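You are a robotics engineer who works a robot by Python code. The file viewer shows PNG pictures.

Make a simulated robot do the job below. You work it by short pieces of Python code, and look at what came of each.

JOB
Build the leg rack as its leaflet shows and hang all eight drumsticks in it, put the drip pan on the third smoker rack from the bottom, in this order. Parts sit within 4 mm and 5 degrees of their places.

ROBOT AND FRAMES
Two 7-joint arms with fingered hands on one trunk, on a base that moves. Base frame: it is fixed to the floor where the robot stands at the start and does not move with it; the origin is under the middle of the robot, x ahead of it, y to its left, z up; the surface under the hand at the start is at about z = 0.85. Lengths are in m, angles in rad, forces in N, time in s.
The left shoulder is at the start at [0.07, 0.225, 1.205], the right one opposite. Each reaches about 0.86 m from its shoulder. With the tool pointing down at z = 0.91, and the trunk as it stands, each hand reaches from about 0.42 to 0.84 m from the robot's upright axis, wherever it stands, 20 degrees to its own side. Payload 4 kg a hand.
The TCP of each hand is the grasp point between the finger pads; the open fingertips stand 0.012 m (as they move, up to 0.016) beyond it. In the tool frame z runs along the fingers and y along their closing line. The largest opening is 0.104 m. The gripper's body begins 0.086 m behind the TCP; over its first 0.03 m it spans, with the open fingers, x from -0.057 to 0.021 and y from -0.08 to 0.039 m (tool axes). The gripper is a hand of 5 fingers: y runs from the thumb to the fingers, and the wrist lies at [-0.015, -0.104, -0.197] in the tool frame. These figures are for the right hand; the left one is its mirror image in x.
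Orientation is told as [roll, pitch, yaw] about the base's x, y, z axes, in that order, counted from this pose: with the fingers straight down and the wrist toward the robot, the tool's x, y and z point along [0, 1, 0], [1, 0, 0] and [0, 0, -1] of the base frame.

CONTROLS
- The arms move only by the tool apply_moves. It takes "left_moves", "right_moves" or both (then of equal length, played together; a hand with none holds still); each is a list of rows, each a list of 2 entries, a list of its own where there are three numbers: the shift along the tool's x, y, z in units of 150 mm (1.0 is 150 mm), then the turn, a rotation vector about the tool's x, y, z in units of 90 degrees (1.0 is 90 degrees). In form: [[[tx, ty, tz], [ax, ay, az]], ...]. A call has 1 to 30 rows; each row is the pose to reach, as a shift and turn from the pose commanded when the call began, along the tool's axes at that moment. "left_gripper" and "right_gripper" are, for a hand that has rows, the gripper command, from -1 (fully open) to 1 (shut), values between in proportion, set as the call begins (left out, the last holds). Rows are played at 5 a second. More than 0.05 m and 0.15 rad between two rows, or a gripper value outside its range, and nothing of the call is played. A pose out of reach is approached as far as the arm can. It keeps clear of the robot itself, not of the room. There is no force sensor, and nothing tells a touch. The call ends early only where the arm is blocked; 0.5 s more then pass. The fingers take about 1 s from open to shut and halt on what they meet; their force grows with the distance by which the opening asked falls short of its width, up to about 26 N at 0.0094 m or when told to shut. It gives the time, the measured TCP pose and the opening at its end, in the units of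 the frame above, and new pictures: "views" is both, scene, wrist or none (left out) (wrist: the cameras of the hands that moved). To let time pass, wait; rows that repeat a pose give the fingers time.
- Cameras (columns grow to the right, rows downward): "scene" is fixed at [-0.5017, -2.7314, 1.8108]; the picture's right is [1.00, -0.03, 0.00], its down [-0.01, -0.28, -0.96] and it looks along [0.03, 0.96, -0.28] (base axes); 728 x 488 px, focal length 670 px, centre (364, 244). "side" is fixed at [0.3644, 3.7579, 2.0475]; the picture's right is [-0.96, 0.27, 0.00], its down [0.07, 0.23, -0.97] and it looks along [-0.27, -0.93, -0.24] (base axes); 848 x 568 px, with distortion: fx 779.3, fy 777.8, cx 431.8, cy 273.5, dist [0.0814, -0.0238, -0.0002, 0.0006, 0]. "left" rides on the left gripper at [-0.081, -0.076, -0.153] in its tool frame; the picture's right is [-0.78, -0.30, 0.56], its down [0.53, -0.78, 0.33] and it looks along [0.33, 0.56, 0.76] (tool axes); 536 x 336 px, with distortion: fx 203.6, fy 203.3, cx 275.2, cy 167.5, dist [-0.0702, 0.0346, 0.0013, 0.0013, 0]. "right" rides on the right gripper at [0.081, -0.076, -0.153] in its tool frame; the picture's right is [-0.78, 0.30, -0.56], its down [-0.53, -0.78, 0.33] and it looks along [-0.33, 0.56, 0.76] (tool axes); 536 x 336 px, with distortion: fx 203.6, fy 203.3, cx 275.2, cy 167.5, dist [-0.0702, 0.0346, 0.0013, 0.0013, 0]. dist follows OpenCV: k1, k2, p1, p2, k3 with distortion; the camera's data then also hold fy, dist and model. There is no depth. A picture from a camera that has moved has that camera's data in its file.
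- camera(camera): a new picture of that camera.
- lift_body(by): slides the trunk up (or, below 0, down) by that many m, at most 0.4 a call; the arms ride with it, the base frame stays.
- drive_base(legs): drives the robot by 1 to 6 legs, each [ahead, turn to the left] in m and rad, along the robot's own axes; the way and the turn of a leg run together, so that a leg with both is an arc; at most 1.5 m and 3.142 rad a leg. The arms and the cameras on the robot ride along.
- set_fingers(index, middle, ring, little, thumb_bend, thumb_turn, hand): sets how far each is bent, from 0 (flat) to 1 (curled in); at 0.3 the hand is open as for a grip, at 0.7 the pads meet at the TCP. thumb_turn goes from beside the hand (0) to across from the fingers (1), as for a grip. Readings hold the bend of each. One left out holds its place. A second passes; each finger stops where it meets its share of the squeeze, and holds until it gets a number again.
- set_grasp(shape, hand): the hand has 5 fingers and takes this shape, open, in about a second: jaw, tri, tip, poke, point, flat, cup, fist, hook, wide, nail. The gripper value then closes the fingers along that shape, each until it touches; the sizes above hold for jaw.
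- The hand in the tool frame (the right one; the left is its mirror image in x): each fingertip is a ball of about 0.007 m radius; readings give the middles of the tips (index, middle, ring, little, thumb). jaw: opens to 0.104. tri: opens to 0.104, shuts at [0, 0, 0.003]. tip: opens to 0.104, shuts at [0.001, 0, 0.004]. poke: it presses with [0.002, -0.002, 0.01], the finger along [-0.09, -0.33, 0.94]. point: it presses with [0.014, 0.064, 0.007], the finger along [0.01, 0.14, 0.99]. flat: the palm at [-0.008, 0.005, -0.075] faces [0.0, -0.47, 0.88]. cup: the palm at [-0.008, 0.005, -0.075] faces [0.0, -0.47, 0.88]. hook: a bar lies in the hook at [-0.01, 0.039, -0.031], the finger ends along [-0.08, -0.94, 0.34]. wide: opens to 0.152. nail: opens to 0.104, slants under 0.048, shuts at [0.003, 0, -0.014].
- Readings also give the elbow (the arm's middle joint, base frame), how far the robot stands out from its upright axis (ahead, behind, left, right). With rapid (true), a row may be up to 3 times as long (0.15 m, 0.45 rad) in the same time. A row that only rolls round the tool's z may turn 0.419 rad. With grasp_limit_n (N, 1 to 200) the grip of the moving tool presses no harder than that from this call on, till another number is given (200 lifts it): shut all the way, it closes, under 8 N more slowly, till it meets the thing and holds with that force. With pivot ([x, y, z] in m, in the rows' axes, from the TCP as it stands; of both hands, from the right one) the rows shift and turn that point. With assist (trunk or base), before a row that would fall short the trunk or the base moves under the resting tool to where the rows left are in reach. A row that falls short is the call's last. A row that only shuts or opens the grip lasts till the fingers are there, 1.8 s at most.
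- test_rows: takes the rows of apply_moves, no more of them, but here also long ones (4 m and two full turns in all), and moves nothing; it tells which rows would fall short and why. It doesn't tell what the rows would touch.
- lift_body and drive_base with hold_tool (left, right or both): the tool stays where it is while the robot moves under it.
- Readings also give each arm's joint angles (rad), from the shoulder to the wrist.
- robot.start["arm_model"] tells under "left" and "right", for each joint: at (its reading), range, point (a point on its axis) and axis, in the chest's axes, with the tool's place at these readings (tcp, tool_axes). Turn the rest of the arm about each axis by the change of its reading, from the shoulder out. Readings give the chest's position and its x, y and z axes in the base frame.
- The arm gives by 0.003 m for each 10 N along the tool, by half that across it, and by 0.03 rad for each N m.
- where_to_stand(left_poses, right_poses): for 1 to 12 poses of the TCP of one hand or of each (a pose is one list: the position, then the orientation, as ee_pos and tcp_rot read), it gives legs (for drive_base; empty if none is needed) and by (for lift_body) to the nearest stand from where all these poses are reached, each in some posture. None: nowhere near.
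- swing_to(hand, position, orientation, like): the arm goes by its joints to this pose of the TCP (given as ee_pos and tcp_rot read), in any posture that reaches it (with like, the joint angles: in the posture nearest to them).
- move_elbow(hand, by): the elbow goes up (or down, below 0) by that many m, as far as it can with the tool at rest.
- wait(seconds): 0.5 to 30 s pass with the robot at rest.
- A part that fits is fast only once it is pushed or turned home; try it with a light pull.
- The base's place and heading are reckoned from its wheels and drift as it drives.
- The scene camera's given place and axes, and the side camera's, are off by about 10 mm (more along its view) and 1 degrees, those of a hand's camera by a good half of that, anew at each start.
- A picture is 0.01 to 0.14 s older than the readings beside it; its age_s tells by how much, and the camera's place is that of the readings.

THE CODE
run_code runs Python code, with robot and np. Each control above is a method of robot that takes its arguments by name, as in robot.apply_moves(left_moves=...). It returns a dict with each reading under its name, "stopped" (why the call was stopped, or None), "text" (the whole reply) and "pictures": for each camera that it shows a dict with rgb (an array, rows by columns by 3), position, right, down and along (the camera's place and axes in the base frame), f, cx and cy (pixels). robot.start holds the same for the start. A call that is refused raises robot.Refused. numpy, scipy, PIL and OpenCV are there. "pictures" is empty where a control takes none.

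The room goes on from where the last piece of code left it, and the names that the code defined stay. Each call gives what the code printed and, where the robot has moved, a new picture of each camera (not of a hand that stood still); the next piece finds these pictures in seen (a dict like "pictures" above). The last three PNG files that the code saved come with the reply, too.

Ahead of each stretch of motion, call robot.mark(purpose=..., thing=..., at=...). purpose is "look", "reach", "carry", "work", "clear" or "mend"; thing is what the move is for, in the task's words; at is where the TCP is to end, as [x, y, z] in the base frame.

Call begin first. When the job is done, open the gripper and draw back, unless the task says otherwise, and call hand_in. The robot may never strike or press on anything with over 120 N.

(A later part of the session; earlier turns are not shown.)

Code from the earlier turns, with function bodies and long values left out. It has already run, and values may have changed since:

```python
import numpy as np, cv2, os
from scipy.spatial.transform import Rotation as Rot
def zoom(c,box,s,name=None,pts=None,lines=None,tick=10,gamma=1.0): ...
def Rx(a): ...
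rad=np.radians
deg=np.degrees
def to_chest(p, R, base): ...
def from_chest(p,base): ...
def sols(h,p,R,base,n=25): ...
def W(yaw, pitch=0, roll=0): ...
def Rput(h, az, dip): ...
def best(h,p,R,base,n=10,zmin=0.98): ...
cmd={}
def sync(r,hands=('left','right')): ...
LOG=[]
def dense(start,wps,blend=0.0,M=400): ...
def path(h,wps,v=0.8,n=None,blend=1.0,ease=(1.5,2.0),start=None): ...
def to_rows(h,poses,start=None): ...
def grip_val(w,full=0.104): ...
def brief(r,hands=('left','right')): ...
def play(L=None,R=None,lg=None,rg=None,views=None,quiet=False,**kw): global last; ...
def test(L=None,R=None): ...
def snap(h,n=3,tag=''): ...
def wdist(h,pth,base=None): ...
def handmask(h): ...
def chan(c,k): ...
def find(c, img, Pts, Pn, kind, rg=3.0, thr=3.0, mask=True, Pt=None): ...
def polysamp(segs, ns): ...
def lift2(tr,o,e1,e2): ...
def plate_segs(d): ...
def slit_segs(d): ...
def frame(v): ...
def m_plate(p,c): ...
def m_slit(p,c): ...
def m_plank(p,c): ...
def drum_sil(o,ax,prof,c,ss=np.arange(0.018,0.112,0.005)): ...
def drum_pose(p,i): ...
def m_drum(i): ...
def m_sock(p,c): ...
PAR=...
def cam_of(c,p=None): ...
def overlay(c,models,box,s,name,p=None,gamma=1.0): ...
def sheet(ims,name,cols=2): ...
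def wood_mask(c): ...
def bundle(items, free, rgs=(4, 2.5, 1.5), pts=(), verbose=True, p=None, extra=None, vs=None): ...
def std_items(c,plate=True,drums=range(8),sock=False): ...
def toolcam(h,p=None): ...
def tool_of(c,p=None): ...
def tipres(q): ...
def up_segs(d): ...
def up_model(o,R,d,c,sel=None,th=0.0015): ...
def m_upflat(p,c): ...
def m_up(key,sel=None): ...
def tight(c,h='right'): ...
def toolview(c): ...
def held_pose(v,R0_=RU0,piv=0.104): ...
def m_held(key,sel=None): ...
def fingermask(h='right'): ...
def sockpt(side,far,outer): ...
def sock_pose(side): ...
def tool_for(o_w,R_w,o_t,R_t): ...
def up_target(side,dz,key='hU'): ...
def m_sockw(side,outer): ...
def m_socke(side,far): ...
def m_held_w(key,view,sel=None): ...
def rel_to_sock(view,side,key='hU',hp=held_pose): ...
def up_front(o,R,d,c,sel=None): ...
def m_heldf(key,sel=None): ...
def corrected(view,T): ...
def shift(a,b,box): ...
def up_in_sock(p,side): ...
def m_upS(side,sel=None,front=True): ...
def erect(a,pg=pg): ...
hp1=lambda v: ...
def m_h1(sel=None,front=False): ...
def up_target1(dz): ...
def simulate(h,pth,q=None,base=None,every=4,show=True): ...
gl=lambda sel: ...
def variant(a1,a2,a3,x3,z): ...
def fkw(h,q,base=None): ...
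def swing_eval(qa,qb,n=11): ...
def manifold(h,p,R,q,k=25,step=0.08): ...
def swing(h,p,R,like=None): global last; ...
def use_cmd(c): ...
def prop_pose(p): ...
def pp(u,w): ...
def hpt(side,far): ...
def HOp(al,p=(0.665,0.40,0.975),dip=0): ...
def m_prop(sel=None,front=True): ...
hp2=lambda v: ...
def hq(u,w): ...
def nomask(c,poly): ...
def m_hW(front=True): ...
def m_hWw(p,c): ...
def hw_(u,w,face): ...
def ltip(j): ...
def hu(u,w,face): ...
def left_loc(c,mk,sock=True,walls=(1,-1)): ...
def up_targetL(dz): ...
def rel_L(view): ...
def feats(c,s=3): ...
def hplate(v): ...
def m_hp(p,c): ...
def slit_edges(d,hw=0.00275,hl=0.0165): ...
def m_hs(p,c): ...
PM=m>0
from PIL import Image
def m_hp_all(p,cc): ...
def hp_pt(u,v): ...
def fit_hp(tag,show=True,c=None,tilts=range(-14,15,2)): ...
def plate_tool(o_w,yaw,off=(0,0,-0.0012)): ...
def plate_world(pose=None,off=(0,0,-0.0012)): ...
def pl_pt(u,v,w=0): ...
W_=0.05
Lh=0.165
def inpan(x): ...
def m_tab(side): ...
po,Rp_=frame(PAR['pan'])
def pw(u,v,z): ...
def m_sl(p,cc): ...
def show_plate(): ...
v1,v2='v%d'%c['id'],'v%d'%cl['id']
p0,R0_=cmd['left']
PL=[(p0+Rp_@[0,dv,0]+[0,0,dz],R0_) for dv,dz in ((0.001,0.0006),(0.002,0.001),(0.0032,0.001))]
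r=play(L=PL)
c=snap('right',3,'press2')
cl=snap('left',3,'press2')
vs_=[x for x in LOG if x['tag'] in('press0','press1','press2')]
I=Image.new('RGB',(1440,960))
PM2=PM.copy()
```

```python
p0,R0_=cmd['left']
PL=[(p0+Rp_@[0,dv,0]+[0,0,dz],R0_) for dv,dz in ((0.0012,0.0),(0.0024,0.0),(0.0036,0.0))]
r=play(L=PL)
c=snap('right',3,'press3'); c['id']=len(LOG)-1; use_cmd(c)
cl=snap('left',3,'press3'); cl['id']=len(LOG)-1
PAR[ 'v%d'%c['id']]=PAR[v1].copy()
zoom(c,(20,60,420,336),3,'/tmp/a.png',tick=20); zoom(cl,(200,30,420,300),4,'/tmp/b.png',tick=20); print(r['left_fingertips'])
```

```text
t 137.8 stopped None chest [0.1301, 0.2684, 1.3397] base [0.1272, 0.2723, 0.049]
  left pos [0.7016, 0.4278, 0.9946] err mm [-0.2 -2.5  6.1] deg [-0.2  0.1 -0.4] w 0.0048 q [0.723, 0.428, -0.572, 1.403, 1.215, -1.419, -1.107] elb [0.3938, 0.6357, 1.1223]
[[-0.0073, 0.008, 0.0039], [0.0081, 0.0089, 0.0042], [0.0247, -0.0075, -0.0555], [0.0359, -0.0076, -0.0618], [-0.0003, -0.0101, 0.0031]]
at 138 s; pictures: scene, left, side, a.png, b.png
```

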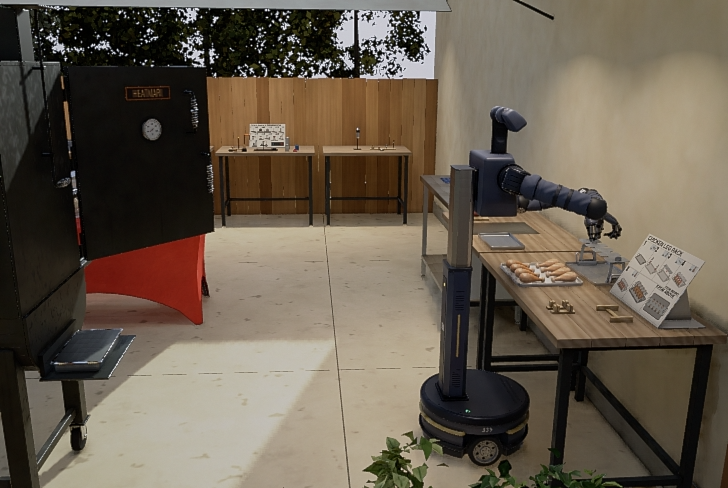

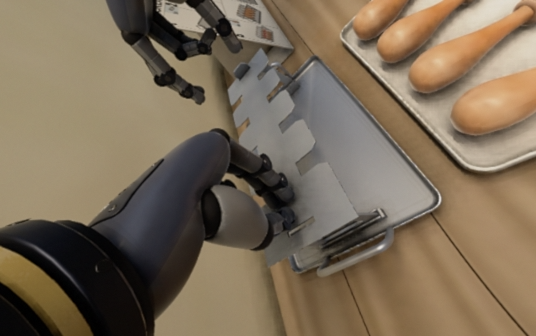

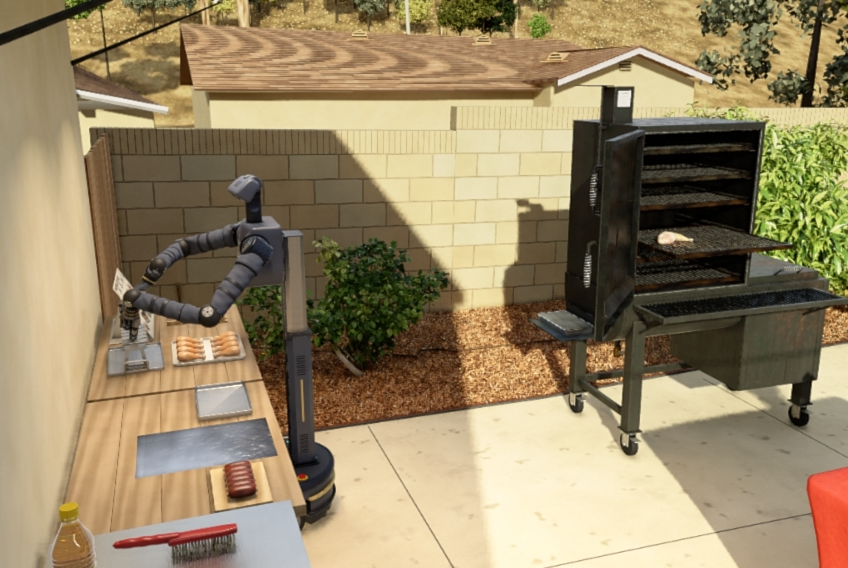

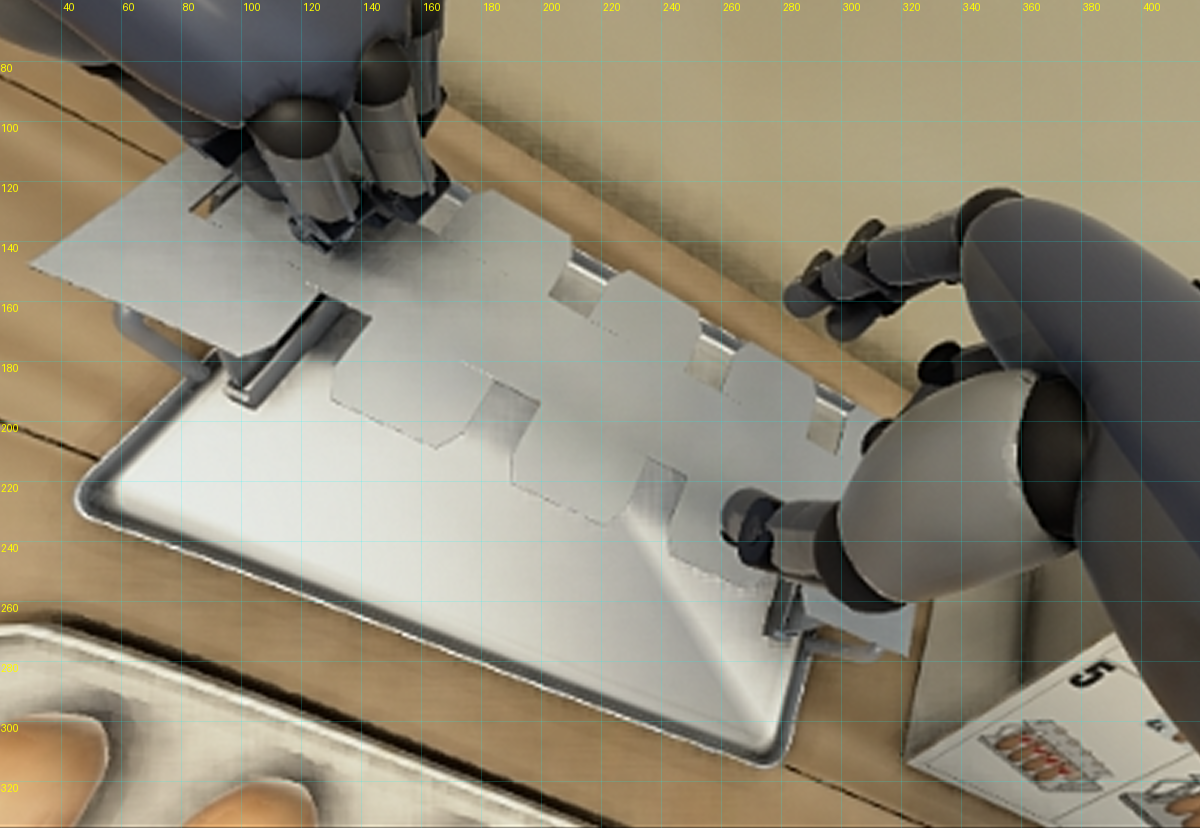

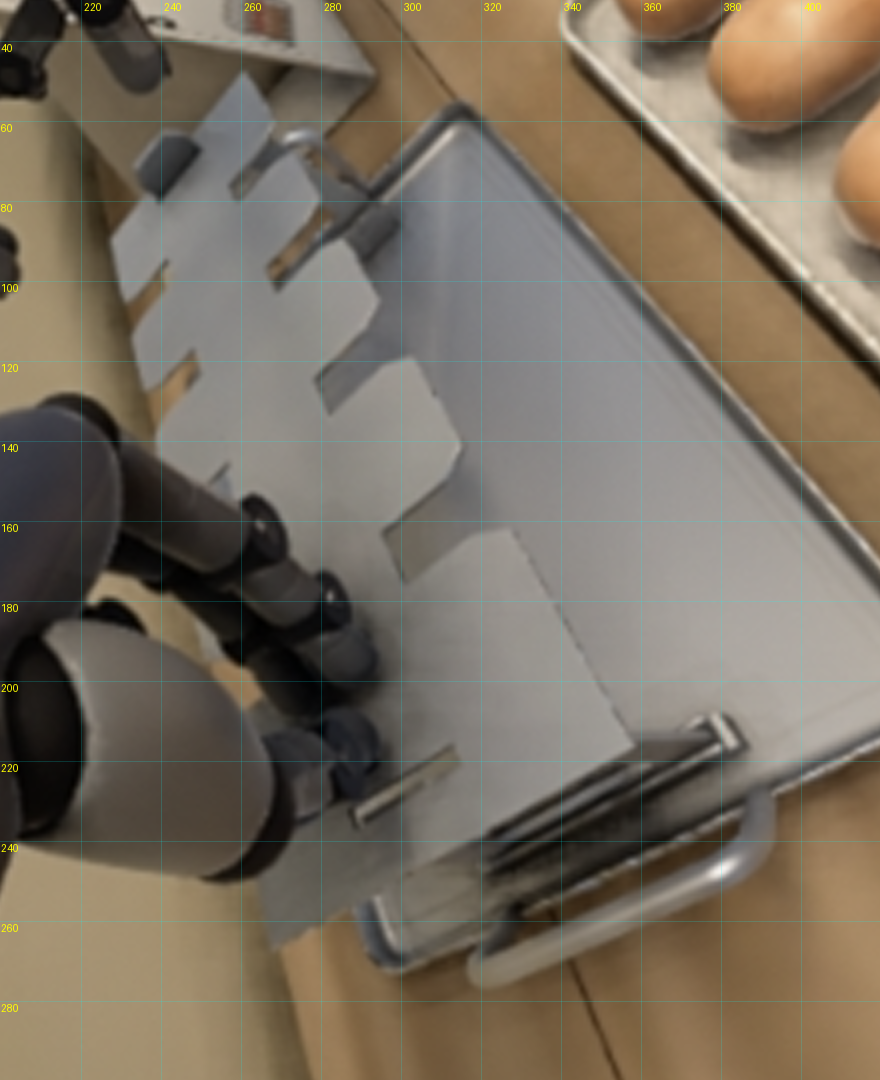

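```python
r=robot.set_grasp(shape='tri',hand='right'); last=r
RR_=Rp_@W(0,5)
robot.mark(purpose='work',thing='top plate of the leg rack',at=list(map(float,pw(0,-0.046,0.982))))
PR=path('right',[(pw(0,-0.052,1.01),RR_),(pw(0,-0.052,0.992),RR_)],n=6)
PR+=[(pw(0,v,z),RR_) for v,z in ((-0.052,0.987),(-0.0515,0.984),(-0.050,0.9822),(-0.0485,0.982),(-0.047,0.982),(-0.0455,0.982))]
p0,R0_=cmd['left']; PL=[(p0+Rp_@[0,dv,0]+[0,0,dz],R0_) for dv,dz in ((0,0.005),(-0.002,0.009),(-0.004,0.011))]
t=test(L=PL,R=PR); print(t[:60]); assert 'every row' in t
r=play(L=PL,R=PR,rg=grip_val(0.004),grasp_limit_n=7)
c=snap('right',3,'press4'); c['id']=len(LOG)-1; use_cmd(c)
cl=snap('left',3,'press4'); cl['id']=len(LOG)-1
zoom(c,(0,30,420,336),3,'/tmp/a.png',tick=20); zoom(cl,(200,30,420,300),4,'/tmp/b.png',tick=20); print(r['right_fingertips'])
```

```text
every row is in reach
left fingertips at the last pose, as n
t 142.5 stopped None chest [0.1298, 0.2691, 1.343] base [0.1272, 0.2723, 0.049]
  left pos [0.7022, 0.4269, 1.0018] err mm [0.  0.6 2.3] deg [-0.1  0.3 -0.2] w 0.003 q [0.731, 0.428, -0.572, 1.407, 1.215, -1.429, -1.093] elb [0.3964, 0.6359, 1.1317]
  right pos [0.7098, 0.2568, 0.984] err mm [-2.8  0.6  2. ] deg [-0.1  0.1  0.3] w 0.0466 q [1.183, 0.449, -1.607, 1.691, 0.464, -1.234, 1.426] elb [0.5044, -0.0622, 1.2272]
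[[0.0078, 0.05, 0.005], [-0.0089, 0.0091, 0.0014], [-0.0252, -0.0068, -0.0595], [-0.0358, -0.0079, -0.0649], [-0.0018, -0.0228, 0.0017]]
at 143 s; pictures: scene, right, left, side, a.png, b.png
```

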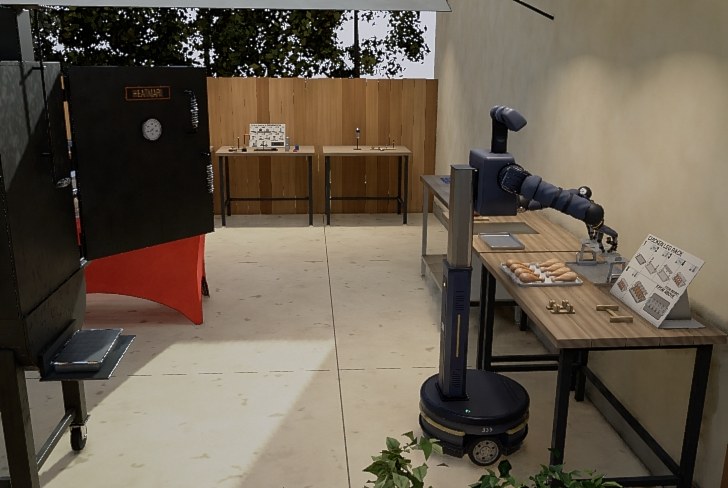

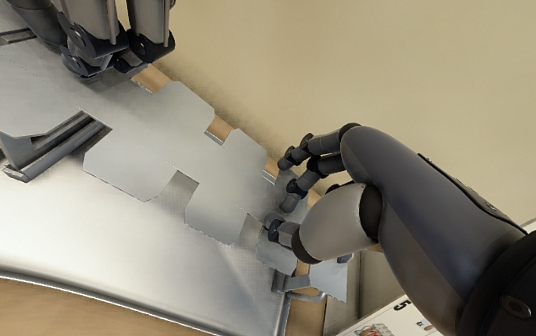

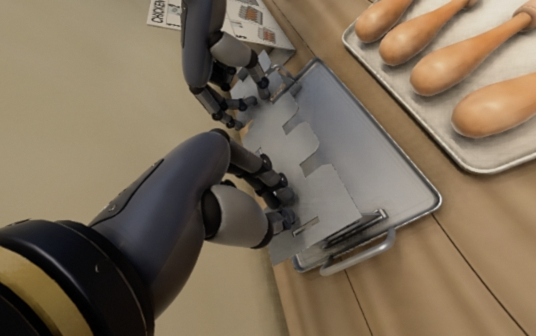

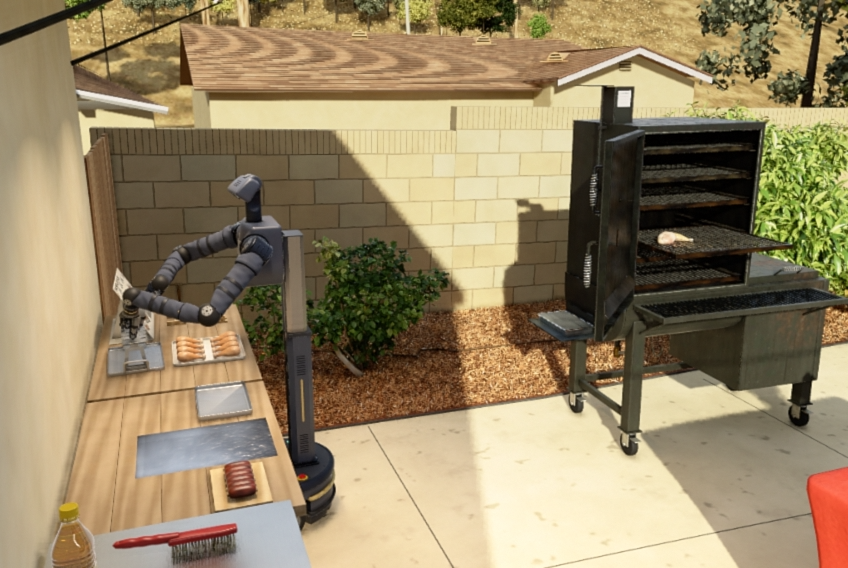

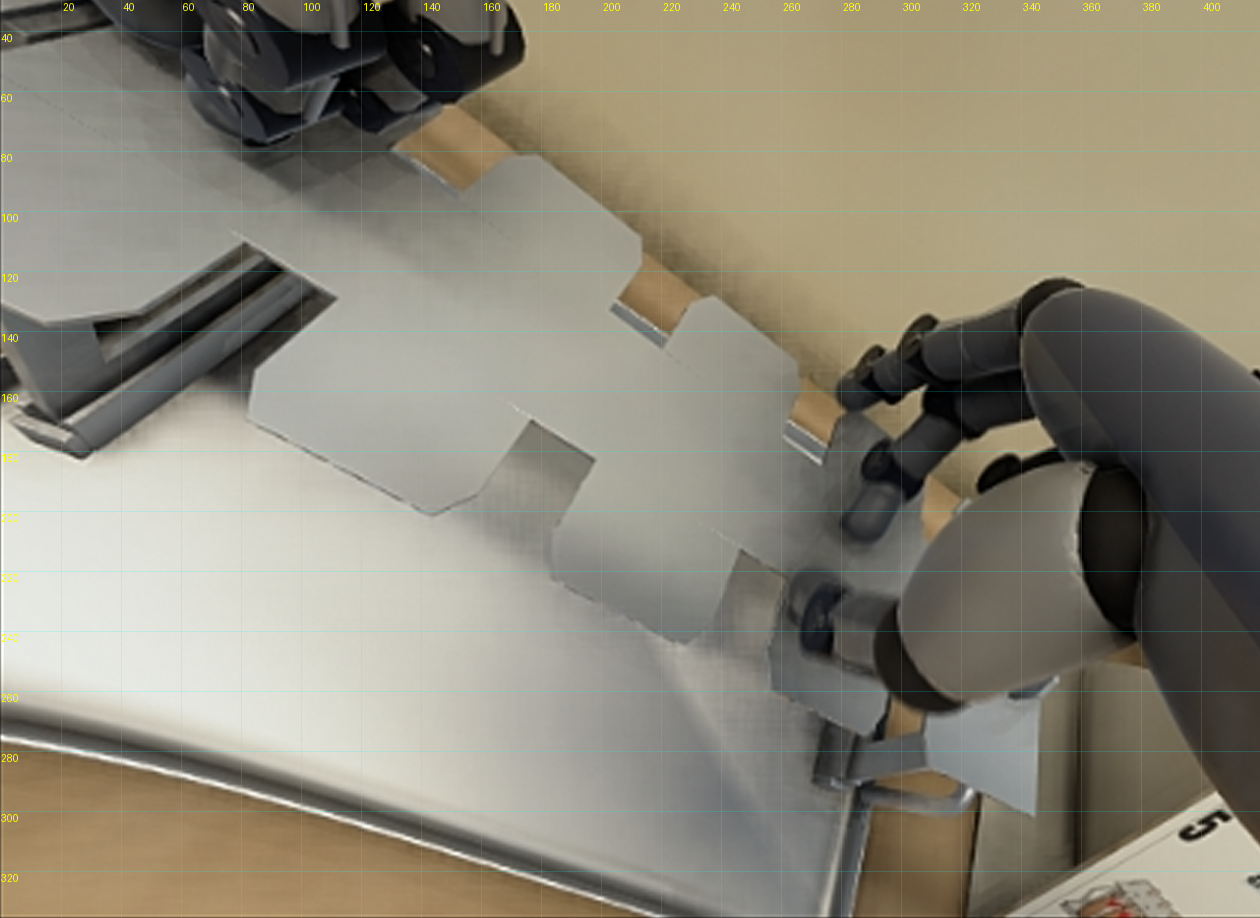

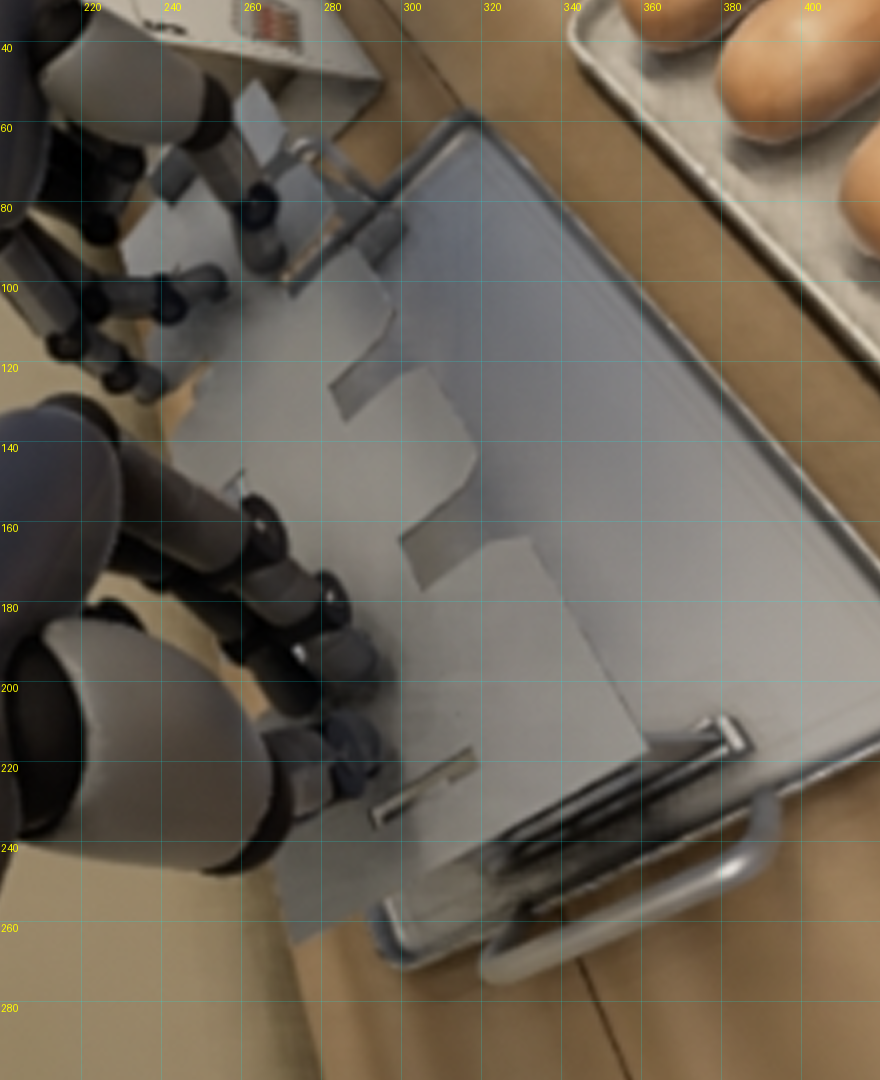

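```python
mkL=np.ones((336,536),bool); mkL[:,:330]=False
left_loc(cl,mkL,sock=False)
v1='v%d'%c['id']
pts=[(c,pl_pt(-W_,-Lh),(344.7,301.5),0.7),(c,pl_pt(-0.0202,0.105),(81,110.5),0.7),(c,pl_pt(-0.0202,0.087),(112,129),0.7),(c,pl_pt(-0.0202,0.041),(176.7,169.5),0.7),(c,pl_pt(-0.0202,0.023),(198.3,182.5),0.7),(c,pl_pt(-0.0202,-0.023),(246.3,212.7),0.7),(c,pl_pt(0.0202,0.041),(203,133),0.7),(c,pl_pt(0.0202,0.023),(220.5,146),0.7),(c,pl_pt(0.0202,-0.023),(260.5,175),0.7),(c,pl_pt(0.0202,0.087),(152,94.5),0.7),
 (cl,pl_pt(-W_,Lh),(362,216.5),0.7),(cl,pl_pt(W_,Lh),(273,265.7),0.7),(cl,pl_pt(-W_,-Lh),(264.3,49.3),0.7),(cl,pl_pt(-0.0202,0.087),(299,164.3),0.7),(cl,pl_pt(-0.0202,0.105),(305.3,177.3),0.7),(cl,pl_pt(-0.0202,0.023),(281.7,126),0.7),(cl,pl_pt(-0.0202,0.041),(286,134.7),0.7)]
bundle([],['plate',v1],rgs=(1,1),pts=pts,vs=np.array([.003]*3+[.004]*3))
print(deg(PAR['plate'][3:])); show_plate()
o,Rw=frame(PAR['plate']); pt,Rt=tool_of(c)
print('right tips in plate frame',[(((pt+Rt@t)-o)@Rw*1000).round(1) for t in np.array(last['right_fingertips'])])
pt,Rt=tool_of(cl); print('left tips in plate frame',[(((pt+Rt@t)-o)@Rw*1000).round(1) for t in np.array(last['left_fingertips'])])
zoom(cl,(285,205,325,245),14,'/tmp/a.png',tick=0,gamma=0.9)
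zoom(c,(0,0,120,200),5,'/tmp/b.png',tick=0,gamma=0.8)
```

```text
fit-cmd [-1.3  0.7  3.4] [ 0.05  0.33 -0.42]
{} [array([-0.1,  0.2]), array([ 0. , -0.3]), array([0. , 0.1]), array([ 0., -0.]), array([0.1, 0.4]), array([ 0.3, -0.2]), array([-0.1, -0.2]), array([ 0.1, -0.3]), array([ 0.2, -0.1]), array([-0.5,  0.7]), array([-0.3, -0. ]), array([-0.3, -0.1]), array([-0.3,  0. ]), array([ 0.2, -0.3]), array([-0.1,  0. ]), array([ 0.4, -0. ]), array([0.3, 0.7])]
plate [ 0.7082  0.3027  0.9742  0.1026  0.0713 -0.0017] sd [ 0.5  0.5  0.8  3.1  4.9 11.4]
v74 [-0.0006  0.0016 -0.0044  0.0003  0.0005  0.0014] sd [0.7 0.7 0.9 3.5 3.7 3.1]
[ 5.8781  4.0824 -0.0986]
1 [array([-52. , 148. , 984.6]), array([ -2. , 148.6, 984.7]), array([ 48. , 149.3, 984.8])]
-1 [array([ -48.3, -146.8,  963.6]), array([   1.7, -146.2,  963.7]), array([  51.7, -145.6,  963.7])]
right tips in plate frame [array([ 45.9, -37.4,  10.6]), array([  4.6, -53.6,  11.9]), array([-16.5, -65.4,  72.3]), array([-18.2, -75.5,  78.3]), array([-27. , -46.4,   8.4])]
left tips in plate frame [array([ -1.4, 117.9,  15.5]), array([ 13.9, 116.9,  17.4]), array([ 22.8, 137.3,  77.4]), array([ 33.1, 137.8,  85.1]), array([  5.8, 136. ,  16. ])]
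at 143 s; pictures: a.png, b.png
```

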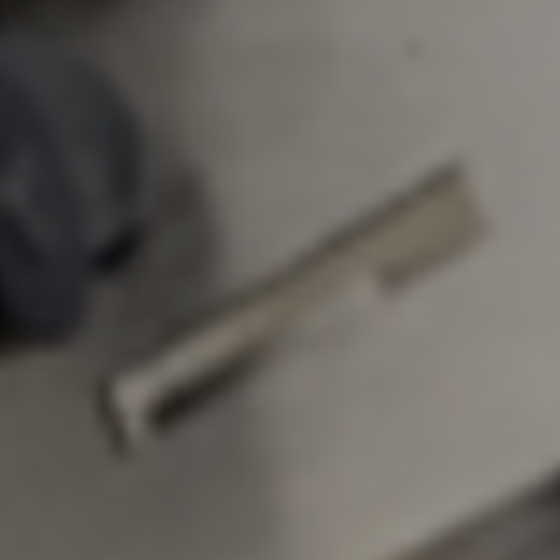

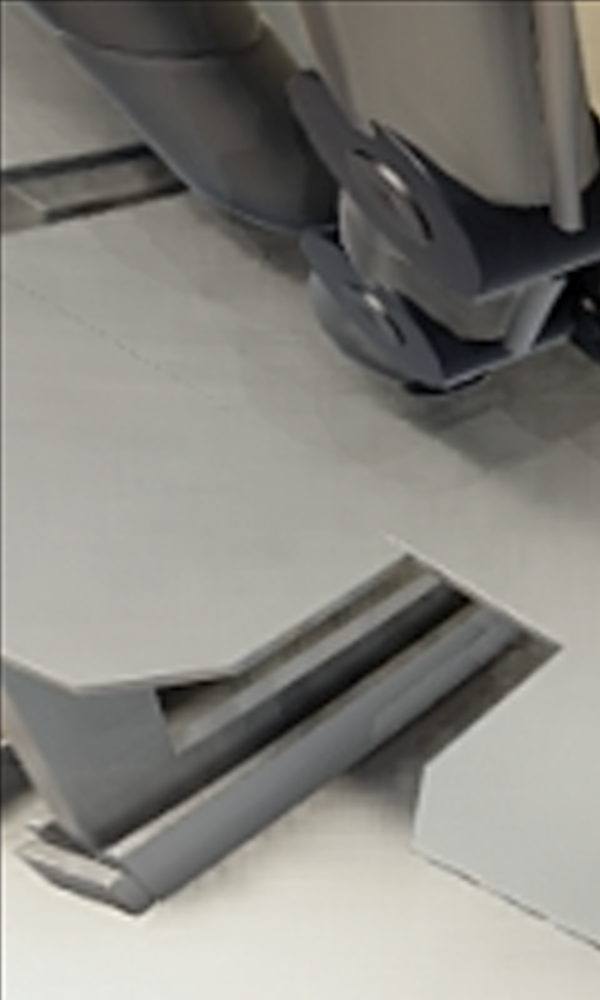

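```python
p0,R0_=cmd['right']
PR=[(p0+Rp_@[0,dv,0]+[0,0,dz],R0_) for dv,dz in ((0.0003,-0.0015),(0.0015,-0.002),(0.0028,-0.002),(0.004,-0.002))]
r=play(R=PR)
c=snap('right',3,'press5'); c['id']=len(LOG)-1; use_cmd(c)
cl=snap('left',3,'press5'); cl['id']=len(LOG)-1
zoom(cl,(200,30,420,300),4,'/tmp/b.png',tick=20); print(r['right_fingertips'])
zoom(cl,(285,205,325,245),14,'/tmp/a.png',tick=0,gamma=0.9)
```

```text
t 146.2 stopped None chest [0.13, 0.27, 1.3429] base [0.1272, 0.2723, 0.049]
  right pos [0.7112, 0.2599, 0.9824] err mm [-1.  -0.3  2.4] deg [-0.1 -0.   0.2] w 0.0278 q [1.182, 0.438, -1.607, 1.682, 0.459, -1.236, 1.428] elb [0.5046, -0.0574, 1.2246]
[[0.0081, 0.0426, 0.0045], [-0.0097, 0.0009, 0.0032], [-0.0249, -0.0045, -0.0614], [-0.0354, -0.0064, -0.0686], [-0.0011, -0.0146, 0.0017]]
at 147 s; pictures: scene, right, side, b.png, a.png
```

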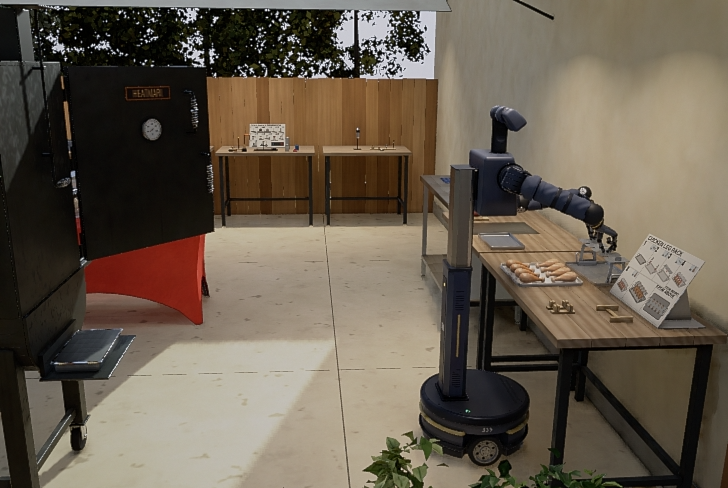

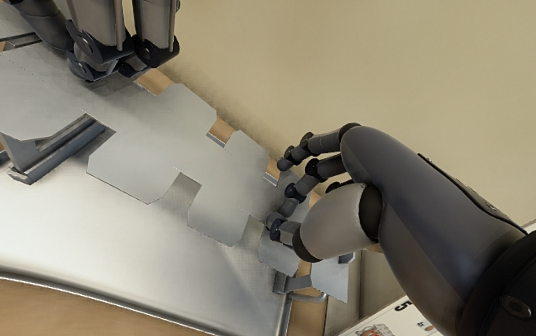

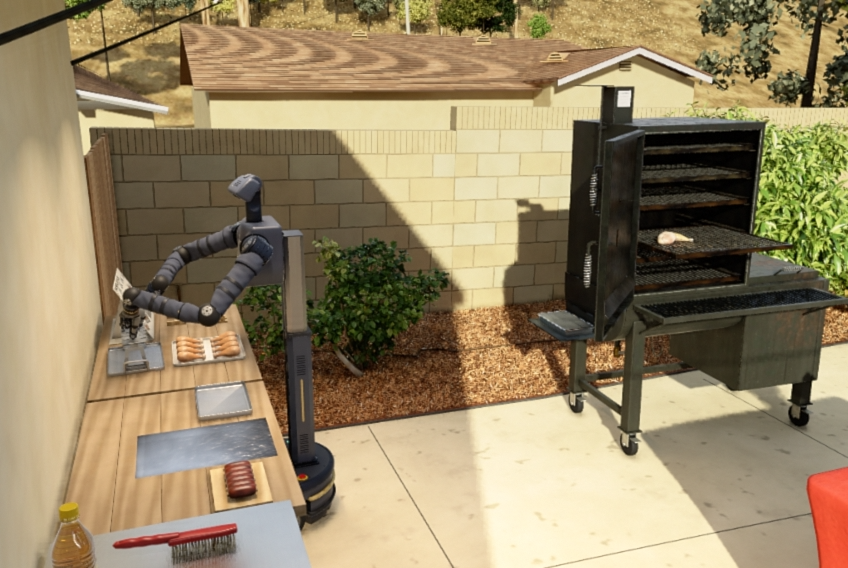

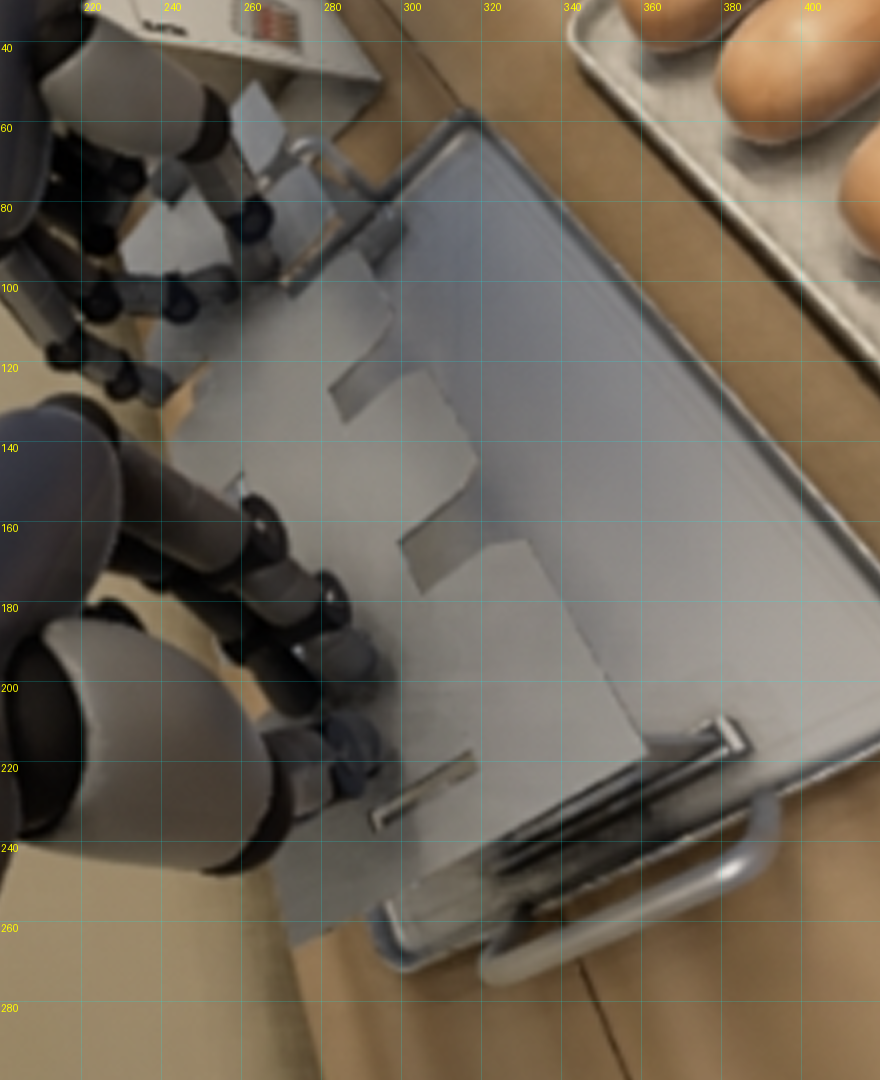

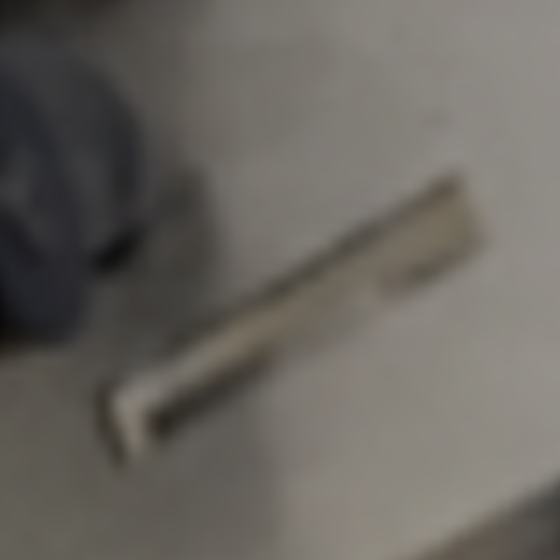

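```python
v1n='v%d'%c['id']; PAR[v1n]=PAR[v1].copy()
PM3=PM.copy(); PM3[:82,:185]=False; PM3[150:235,262:330]=False
bundle([(c,m_plate,'b','in',8,0.6,PM3)],[v1n],rgs=(8,5,2),vs=np.array([.004]*3+[.004]*3))
o,Rw=frame(PAR['plate']); pt,Rt=tool_of(c); tips=np.array(last['right_fingertips'])
print('fit-cmd',((pt-cmd['right'][0])*1000).round(1))
print('right tips in plate frame',[(((pt+Rt@t)-o)@Rw*1000).round(1) for t in tips])
overlay(c,[m_plate,m_sl],(0,10,420,336),3,'/tmp/a.png')
zoom(c,(0,15,70,70),12,'/tmp/b.png',tick=0,gamma=0.8)
```

```text
{76: (41, 0.18)} []
v76 [ 0.0018  0.002  -0.0048 -0.0018  0.0006 -0.0008] sd [0.5 0.4 0.2 2.4 2.7 1.6]
fit-cmd [-3.7 -0.6  2.5]
right tips in plate frame [array([ 38.8, -34.7,  10.1]), array([ -3.1, -52.2,   8.9]), array([-14.2, -62.7,  73.7]), array([-16.9, -72.7,  81.4]), array([-18.5, -43.4,   8.5])]
at 147 s; pictures: a.png, b.png
```

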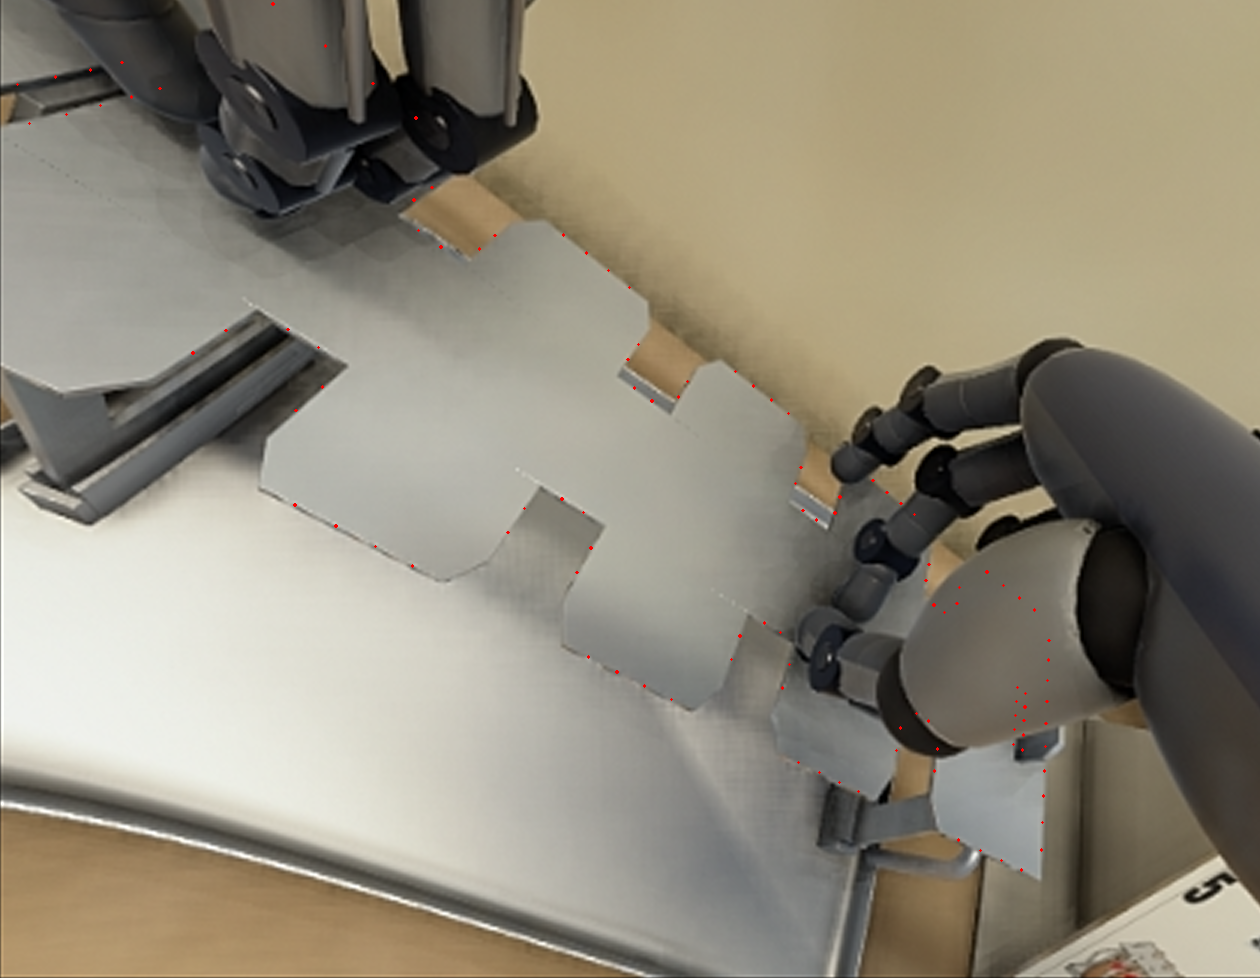

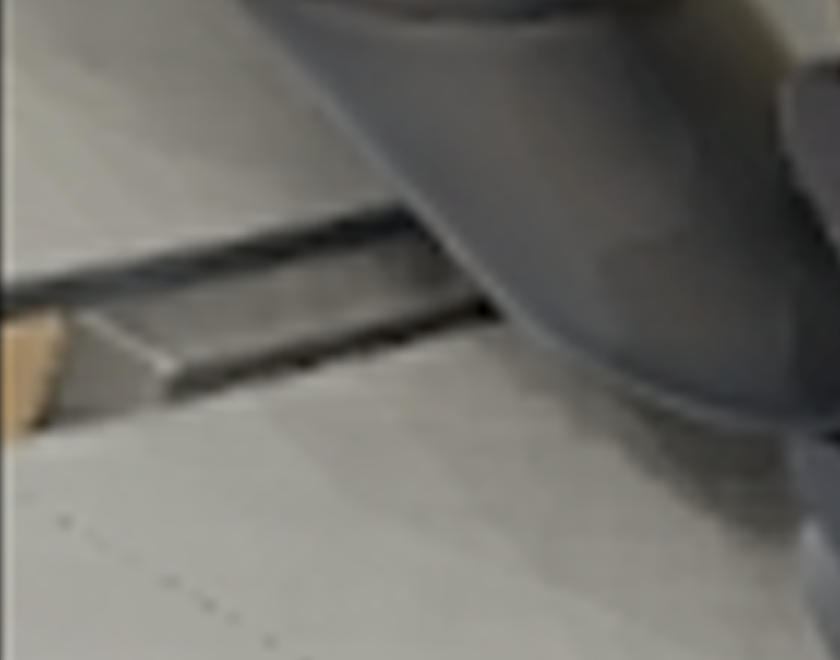

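```python
p0,R0_=cmd['right']; piv=p0+R0_@tips[1]; ax=Rp_[:,1]
def about(a,dv,dz):
    Q=Rot.from_rotvec(ax*rad(a)).as_matrix(); return (piv+Q@(p0-piv)+Rp_@[0,dv,0]+[0,0,dz],Q@R0_)
PR=[about(*x) for x in ((2,0.0005,0.002),(6,0.002,0.0025),(10,0.003,0.0025),(12,0.004,0.0025),(12,0.0055,0.0025),(12,0.007,0.0025),(12,0.0085,0.0025))]
d=pt-p0
for p,R in PR: print([(((p+d+R@t)-o)@Rw*1000).round(1) for t in tips[[0,1,4]]])
t=test(R=PR); print(t[:60]); assert 'every row' in t
r=play(R=PR)
c=snap('right',3,'press6'); c['id']=len(LOG)-1; use_cmd(c)
cl=snap('left',3,'press6'); cl['id']=len(LOG)-1
zoom(cl,(200,30,420,300),4,'/tmp/b.png',tick=20); print(r['right_fingertips'])
```

```text
[array([ 38.9, -34.2,  10.5]), array([ -3.1, -51.5,  10.9]), array([-18.5, -42.7,  11. ])]
[array([ 38.8, -32.9,   8. ]), array([ -3. , -50. ,  11.3]), array([-18.4, -41.1,  12.5])]
[array([ 38.6, -32.1,   5. ]), array([ -3. , -49. ,  11.2]), array([-18.2, -40. ,  13.5])]
[array([ 38.4, -31.2,   3.5]), array([ -3. , -48. ,  11.2]), array([-18.1, -39. ,  13.9])]
[array([ 38.4, -29.7,   3.4]), array([ -3. , -46.5,  11.1]), array([-18.1, -37.5,  13.8])]
[array([ 38.5, -28.2,   3.3]), array([ -3., -45.,  11.]), array([-18.1, -36. ,  13.7])]
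[array([ 38.5, -26.7,   3.2]), array([ -3. , -43.5,  10.8]), array([-18. , -34.5,  13.6])]
every row is in reach
right fingertips at the last pose, as 
t 151.6 stopped None chest [0.1309, 0.2691, 1.3437] base [0.1272, 0.2723, 0.049]
  right pos [0.7115, 0.269, 0.9848] err mm [-0.6  0.3  2.1] deg [0.  0.1 0. ] w 0.0131 q [1.229, 0.372, -1.566, 1.531, 0.757, -1.244, 1.255] elb [0.511, -0.0381, 1.2372]
[[0.0083, 0.023, 0.0042], [-0.0092, 0.0085, 0.004], [-0.0248, -0.0067, -0.0549], [-0.0365, -0.0086, -0.0613], [-0.0002, -0.0103, 0.0031]]
at 152 s; pictures: scene, right, side, b.png
```

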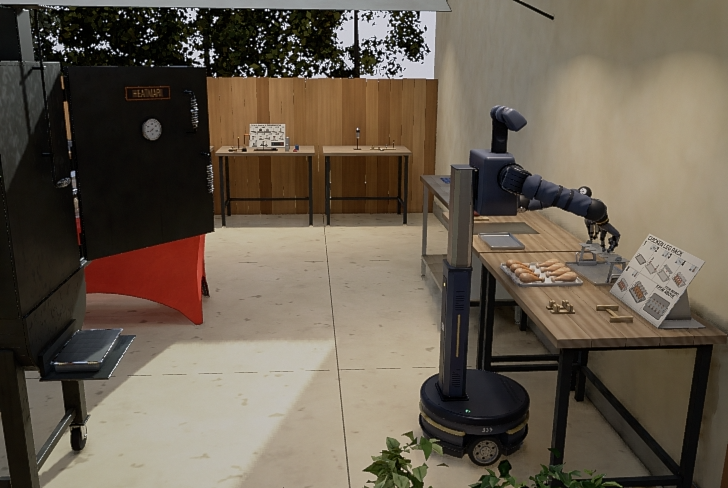

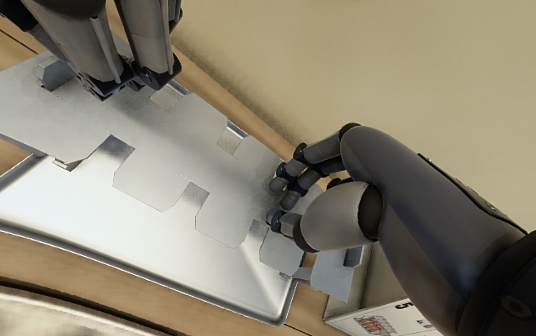

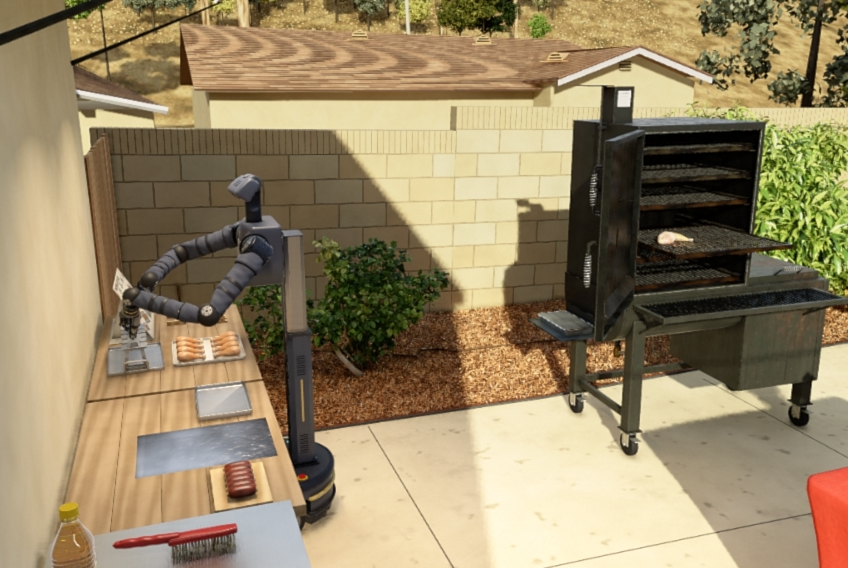

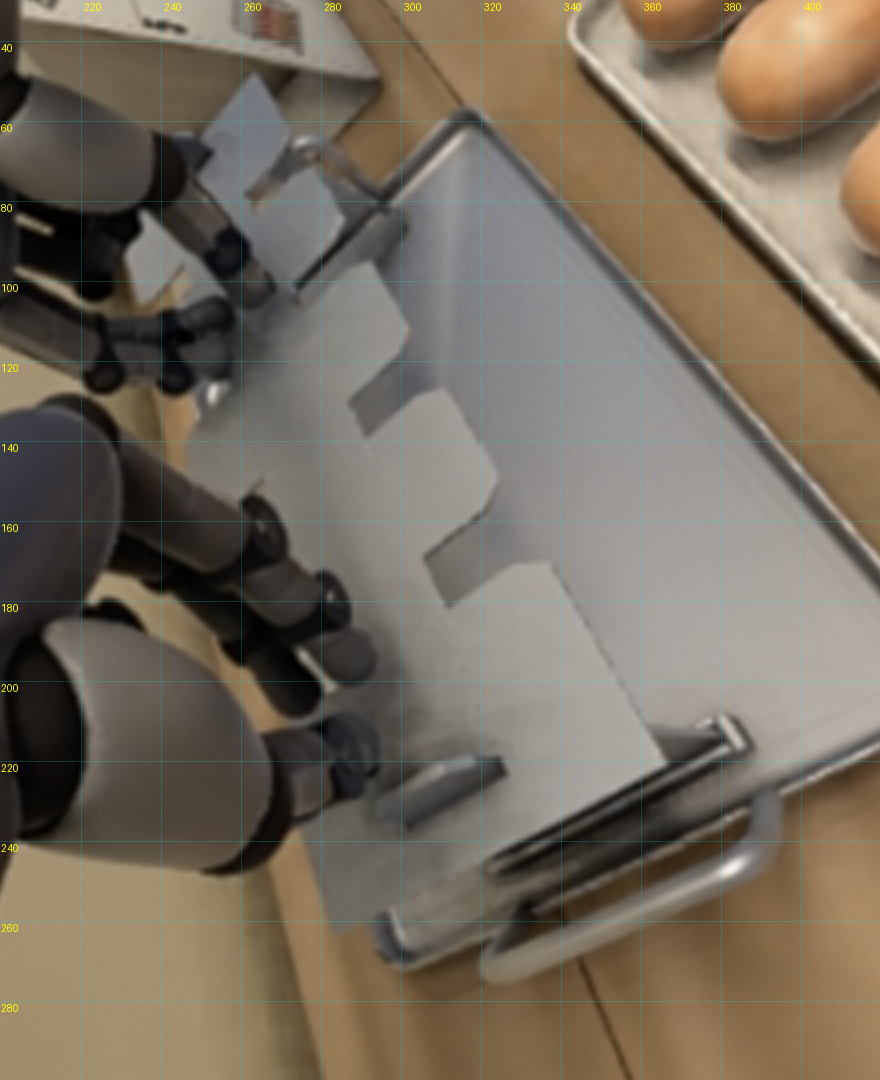

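```python
left_loc(cl,mkL,sock=False)
PAR['plate']=np.array([0.7085,0.304,0.965,0.09,0,0.0]); v1='v%d'%c['id']; PAR[v1]=PAR[v1n].copy()
PML=np.zeros((336,536),bool); PML[44:270,240:400]=True; PML[128:250,:298]=False; PML[:130,:272]=False; PML[44:70,248:275]=True
ptsL=[(cl,pl_pt(-W_,Lh),(366.5,220.3),0.7),(cl,pl_pt(W_,Lh),(284.3,263),0.7),(cl,pl_pt(-W_,-Lh),(263.3,47.5),0.7),(cl,pl_pt(-0.0202,0.087),(305.3,169.5),0.7),(cl,pl_pt(-0.0202,0.105),(311.3,181.7),0.7),(cl,pl_pt(-0.0202,0.023),(286.7,130.7),0.7),(cl,pl_pt(-0.0202,0.041),(291,139),0.7)]
bundle([],['plate'],rgs=(1,1),pts=ptsL,verbose=False)
PM3=PM.copy(); PM3[:100,:185]=False; PM3[150:235,262:330]=False
bundle([(c,m_plate,'b','in',8,0.6,PM3)],[v1],rgs=(8,5,2),vs=np.array([.004]*3+[.004]*3),verbose=False)
bundle([(c,m_plate,'b','in',8,0.6,PM3)],['plate',v1],rgs=(3,2),pts=ptsL,vs=np.array([.004]*3+[.004]*3))
print(deg(PAR['plate'][3:])); show_plate()
o,Rw=frame(PAR['plate']); pt,Rt=tool_of(c); tips=np.array(last['right_fingertips'])
print('fit-cmd',((pt-cmd['right'][0])*1000).round(1))
print('right tips in plate frame',[(((pt+Rt@t)-o)@Rw*1000).round(1) for t in tips])
overlay(c,[m_plate,m_sl,m_tab(1),m_tab(-1)],(0,10,420,336),3,'/tmp/a.png')
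overlay(cl,[m_plate,m_sl,m_tab(1),m_tab(-1),m_sock],(220,40,420,300),4,'/tmp/b.png')
```

```text
fit-cmd [-0.8  0.4  2.7] [ 0.06  0.4  -0.46]
{78: (35, 0.17)} [array([-0.3,  0.1]), array([-0.5,  0.1]), array([-0. ,  0.2]), array([ 0.2, -0.7]), array([0.6, 0.2]), array([-0.1, -0.7]), array([0.3, 0.8])]
plate [ 0.7104  0.301   0.963   0.0853 -0.0035  0.0066] sd [0.6 0.5 0.9 2.8 4.2 8. ]
v78 [-0.0009  0.002  -0.0013  0.0007 -0.0002  0.0021] sd [0.7 0.7 1.  3.5 3.7 2.8]
[ 4.8852 -0.203   0.3758]
1 [array([-47.4, 147.3, 962.8]), array([  2.6, 147.1, 962.5]), array([ 52.6, 146.9, 962.1])]
-1 [array([ -48.8, -148.2,  963.8]), array([   1.2, -148.5,  963.5]), array([  51.2, -148.7,  963.2])]
fit-cmd [-2.6  0.  -1. ]
right tips in plate frame [array([ 18.5, -23.7,  11.7]), array([  4.3, -41.3,  13.6]), array([ -3.9, -57.1,  73.8]), array([ -4.9, -68.8,  80.4]), array([-14.4, -32.4,  16.7])]
at 152 s; pictures: a.png, b.png
```

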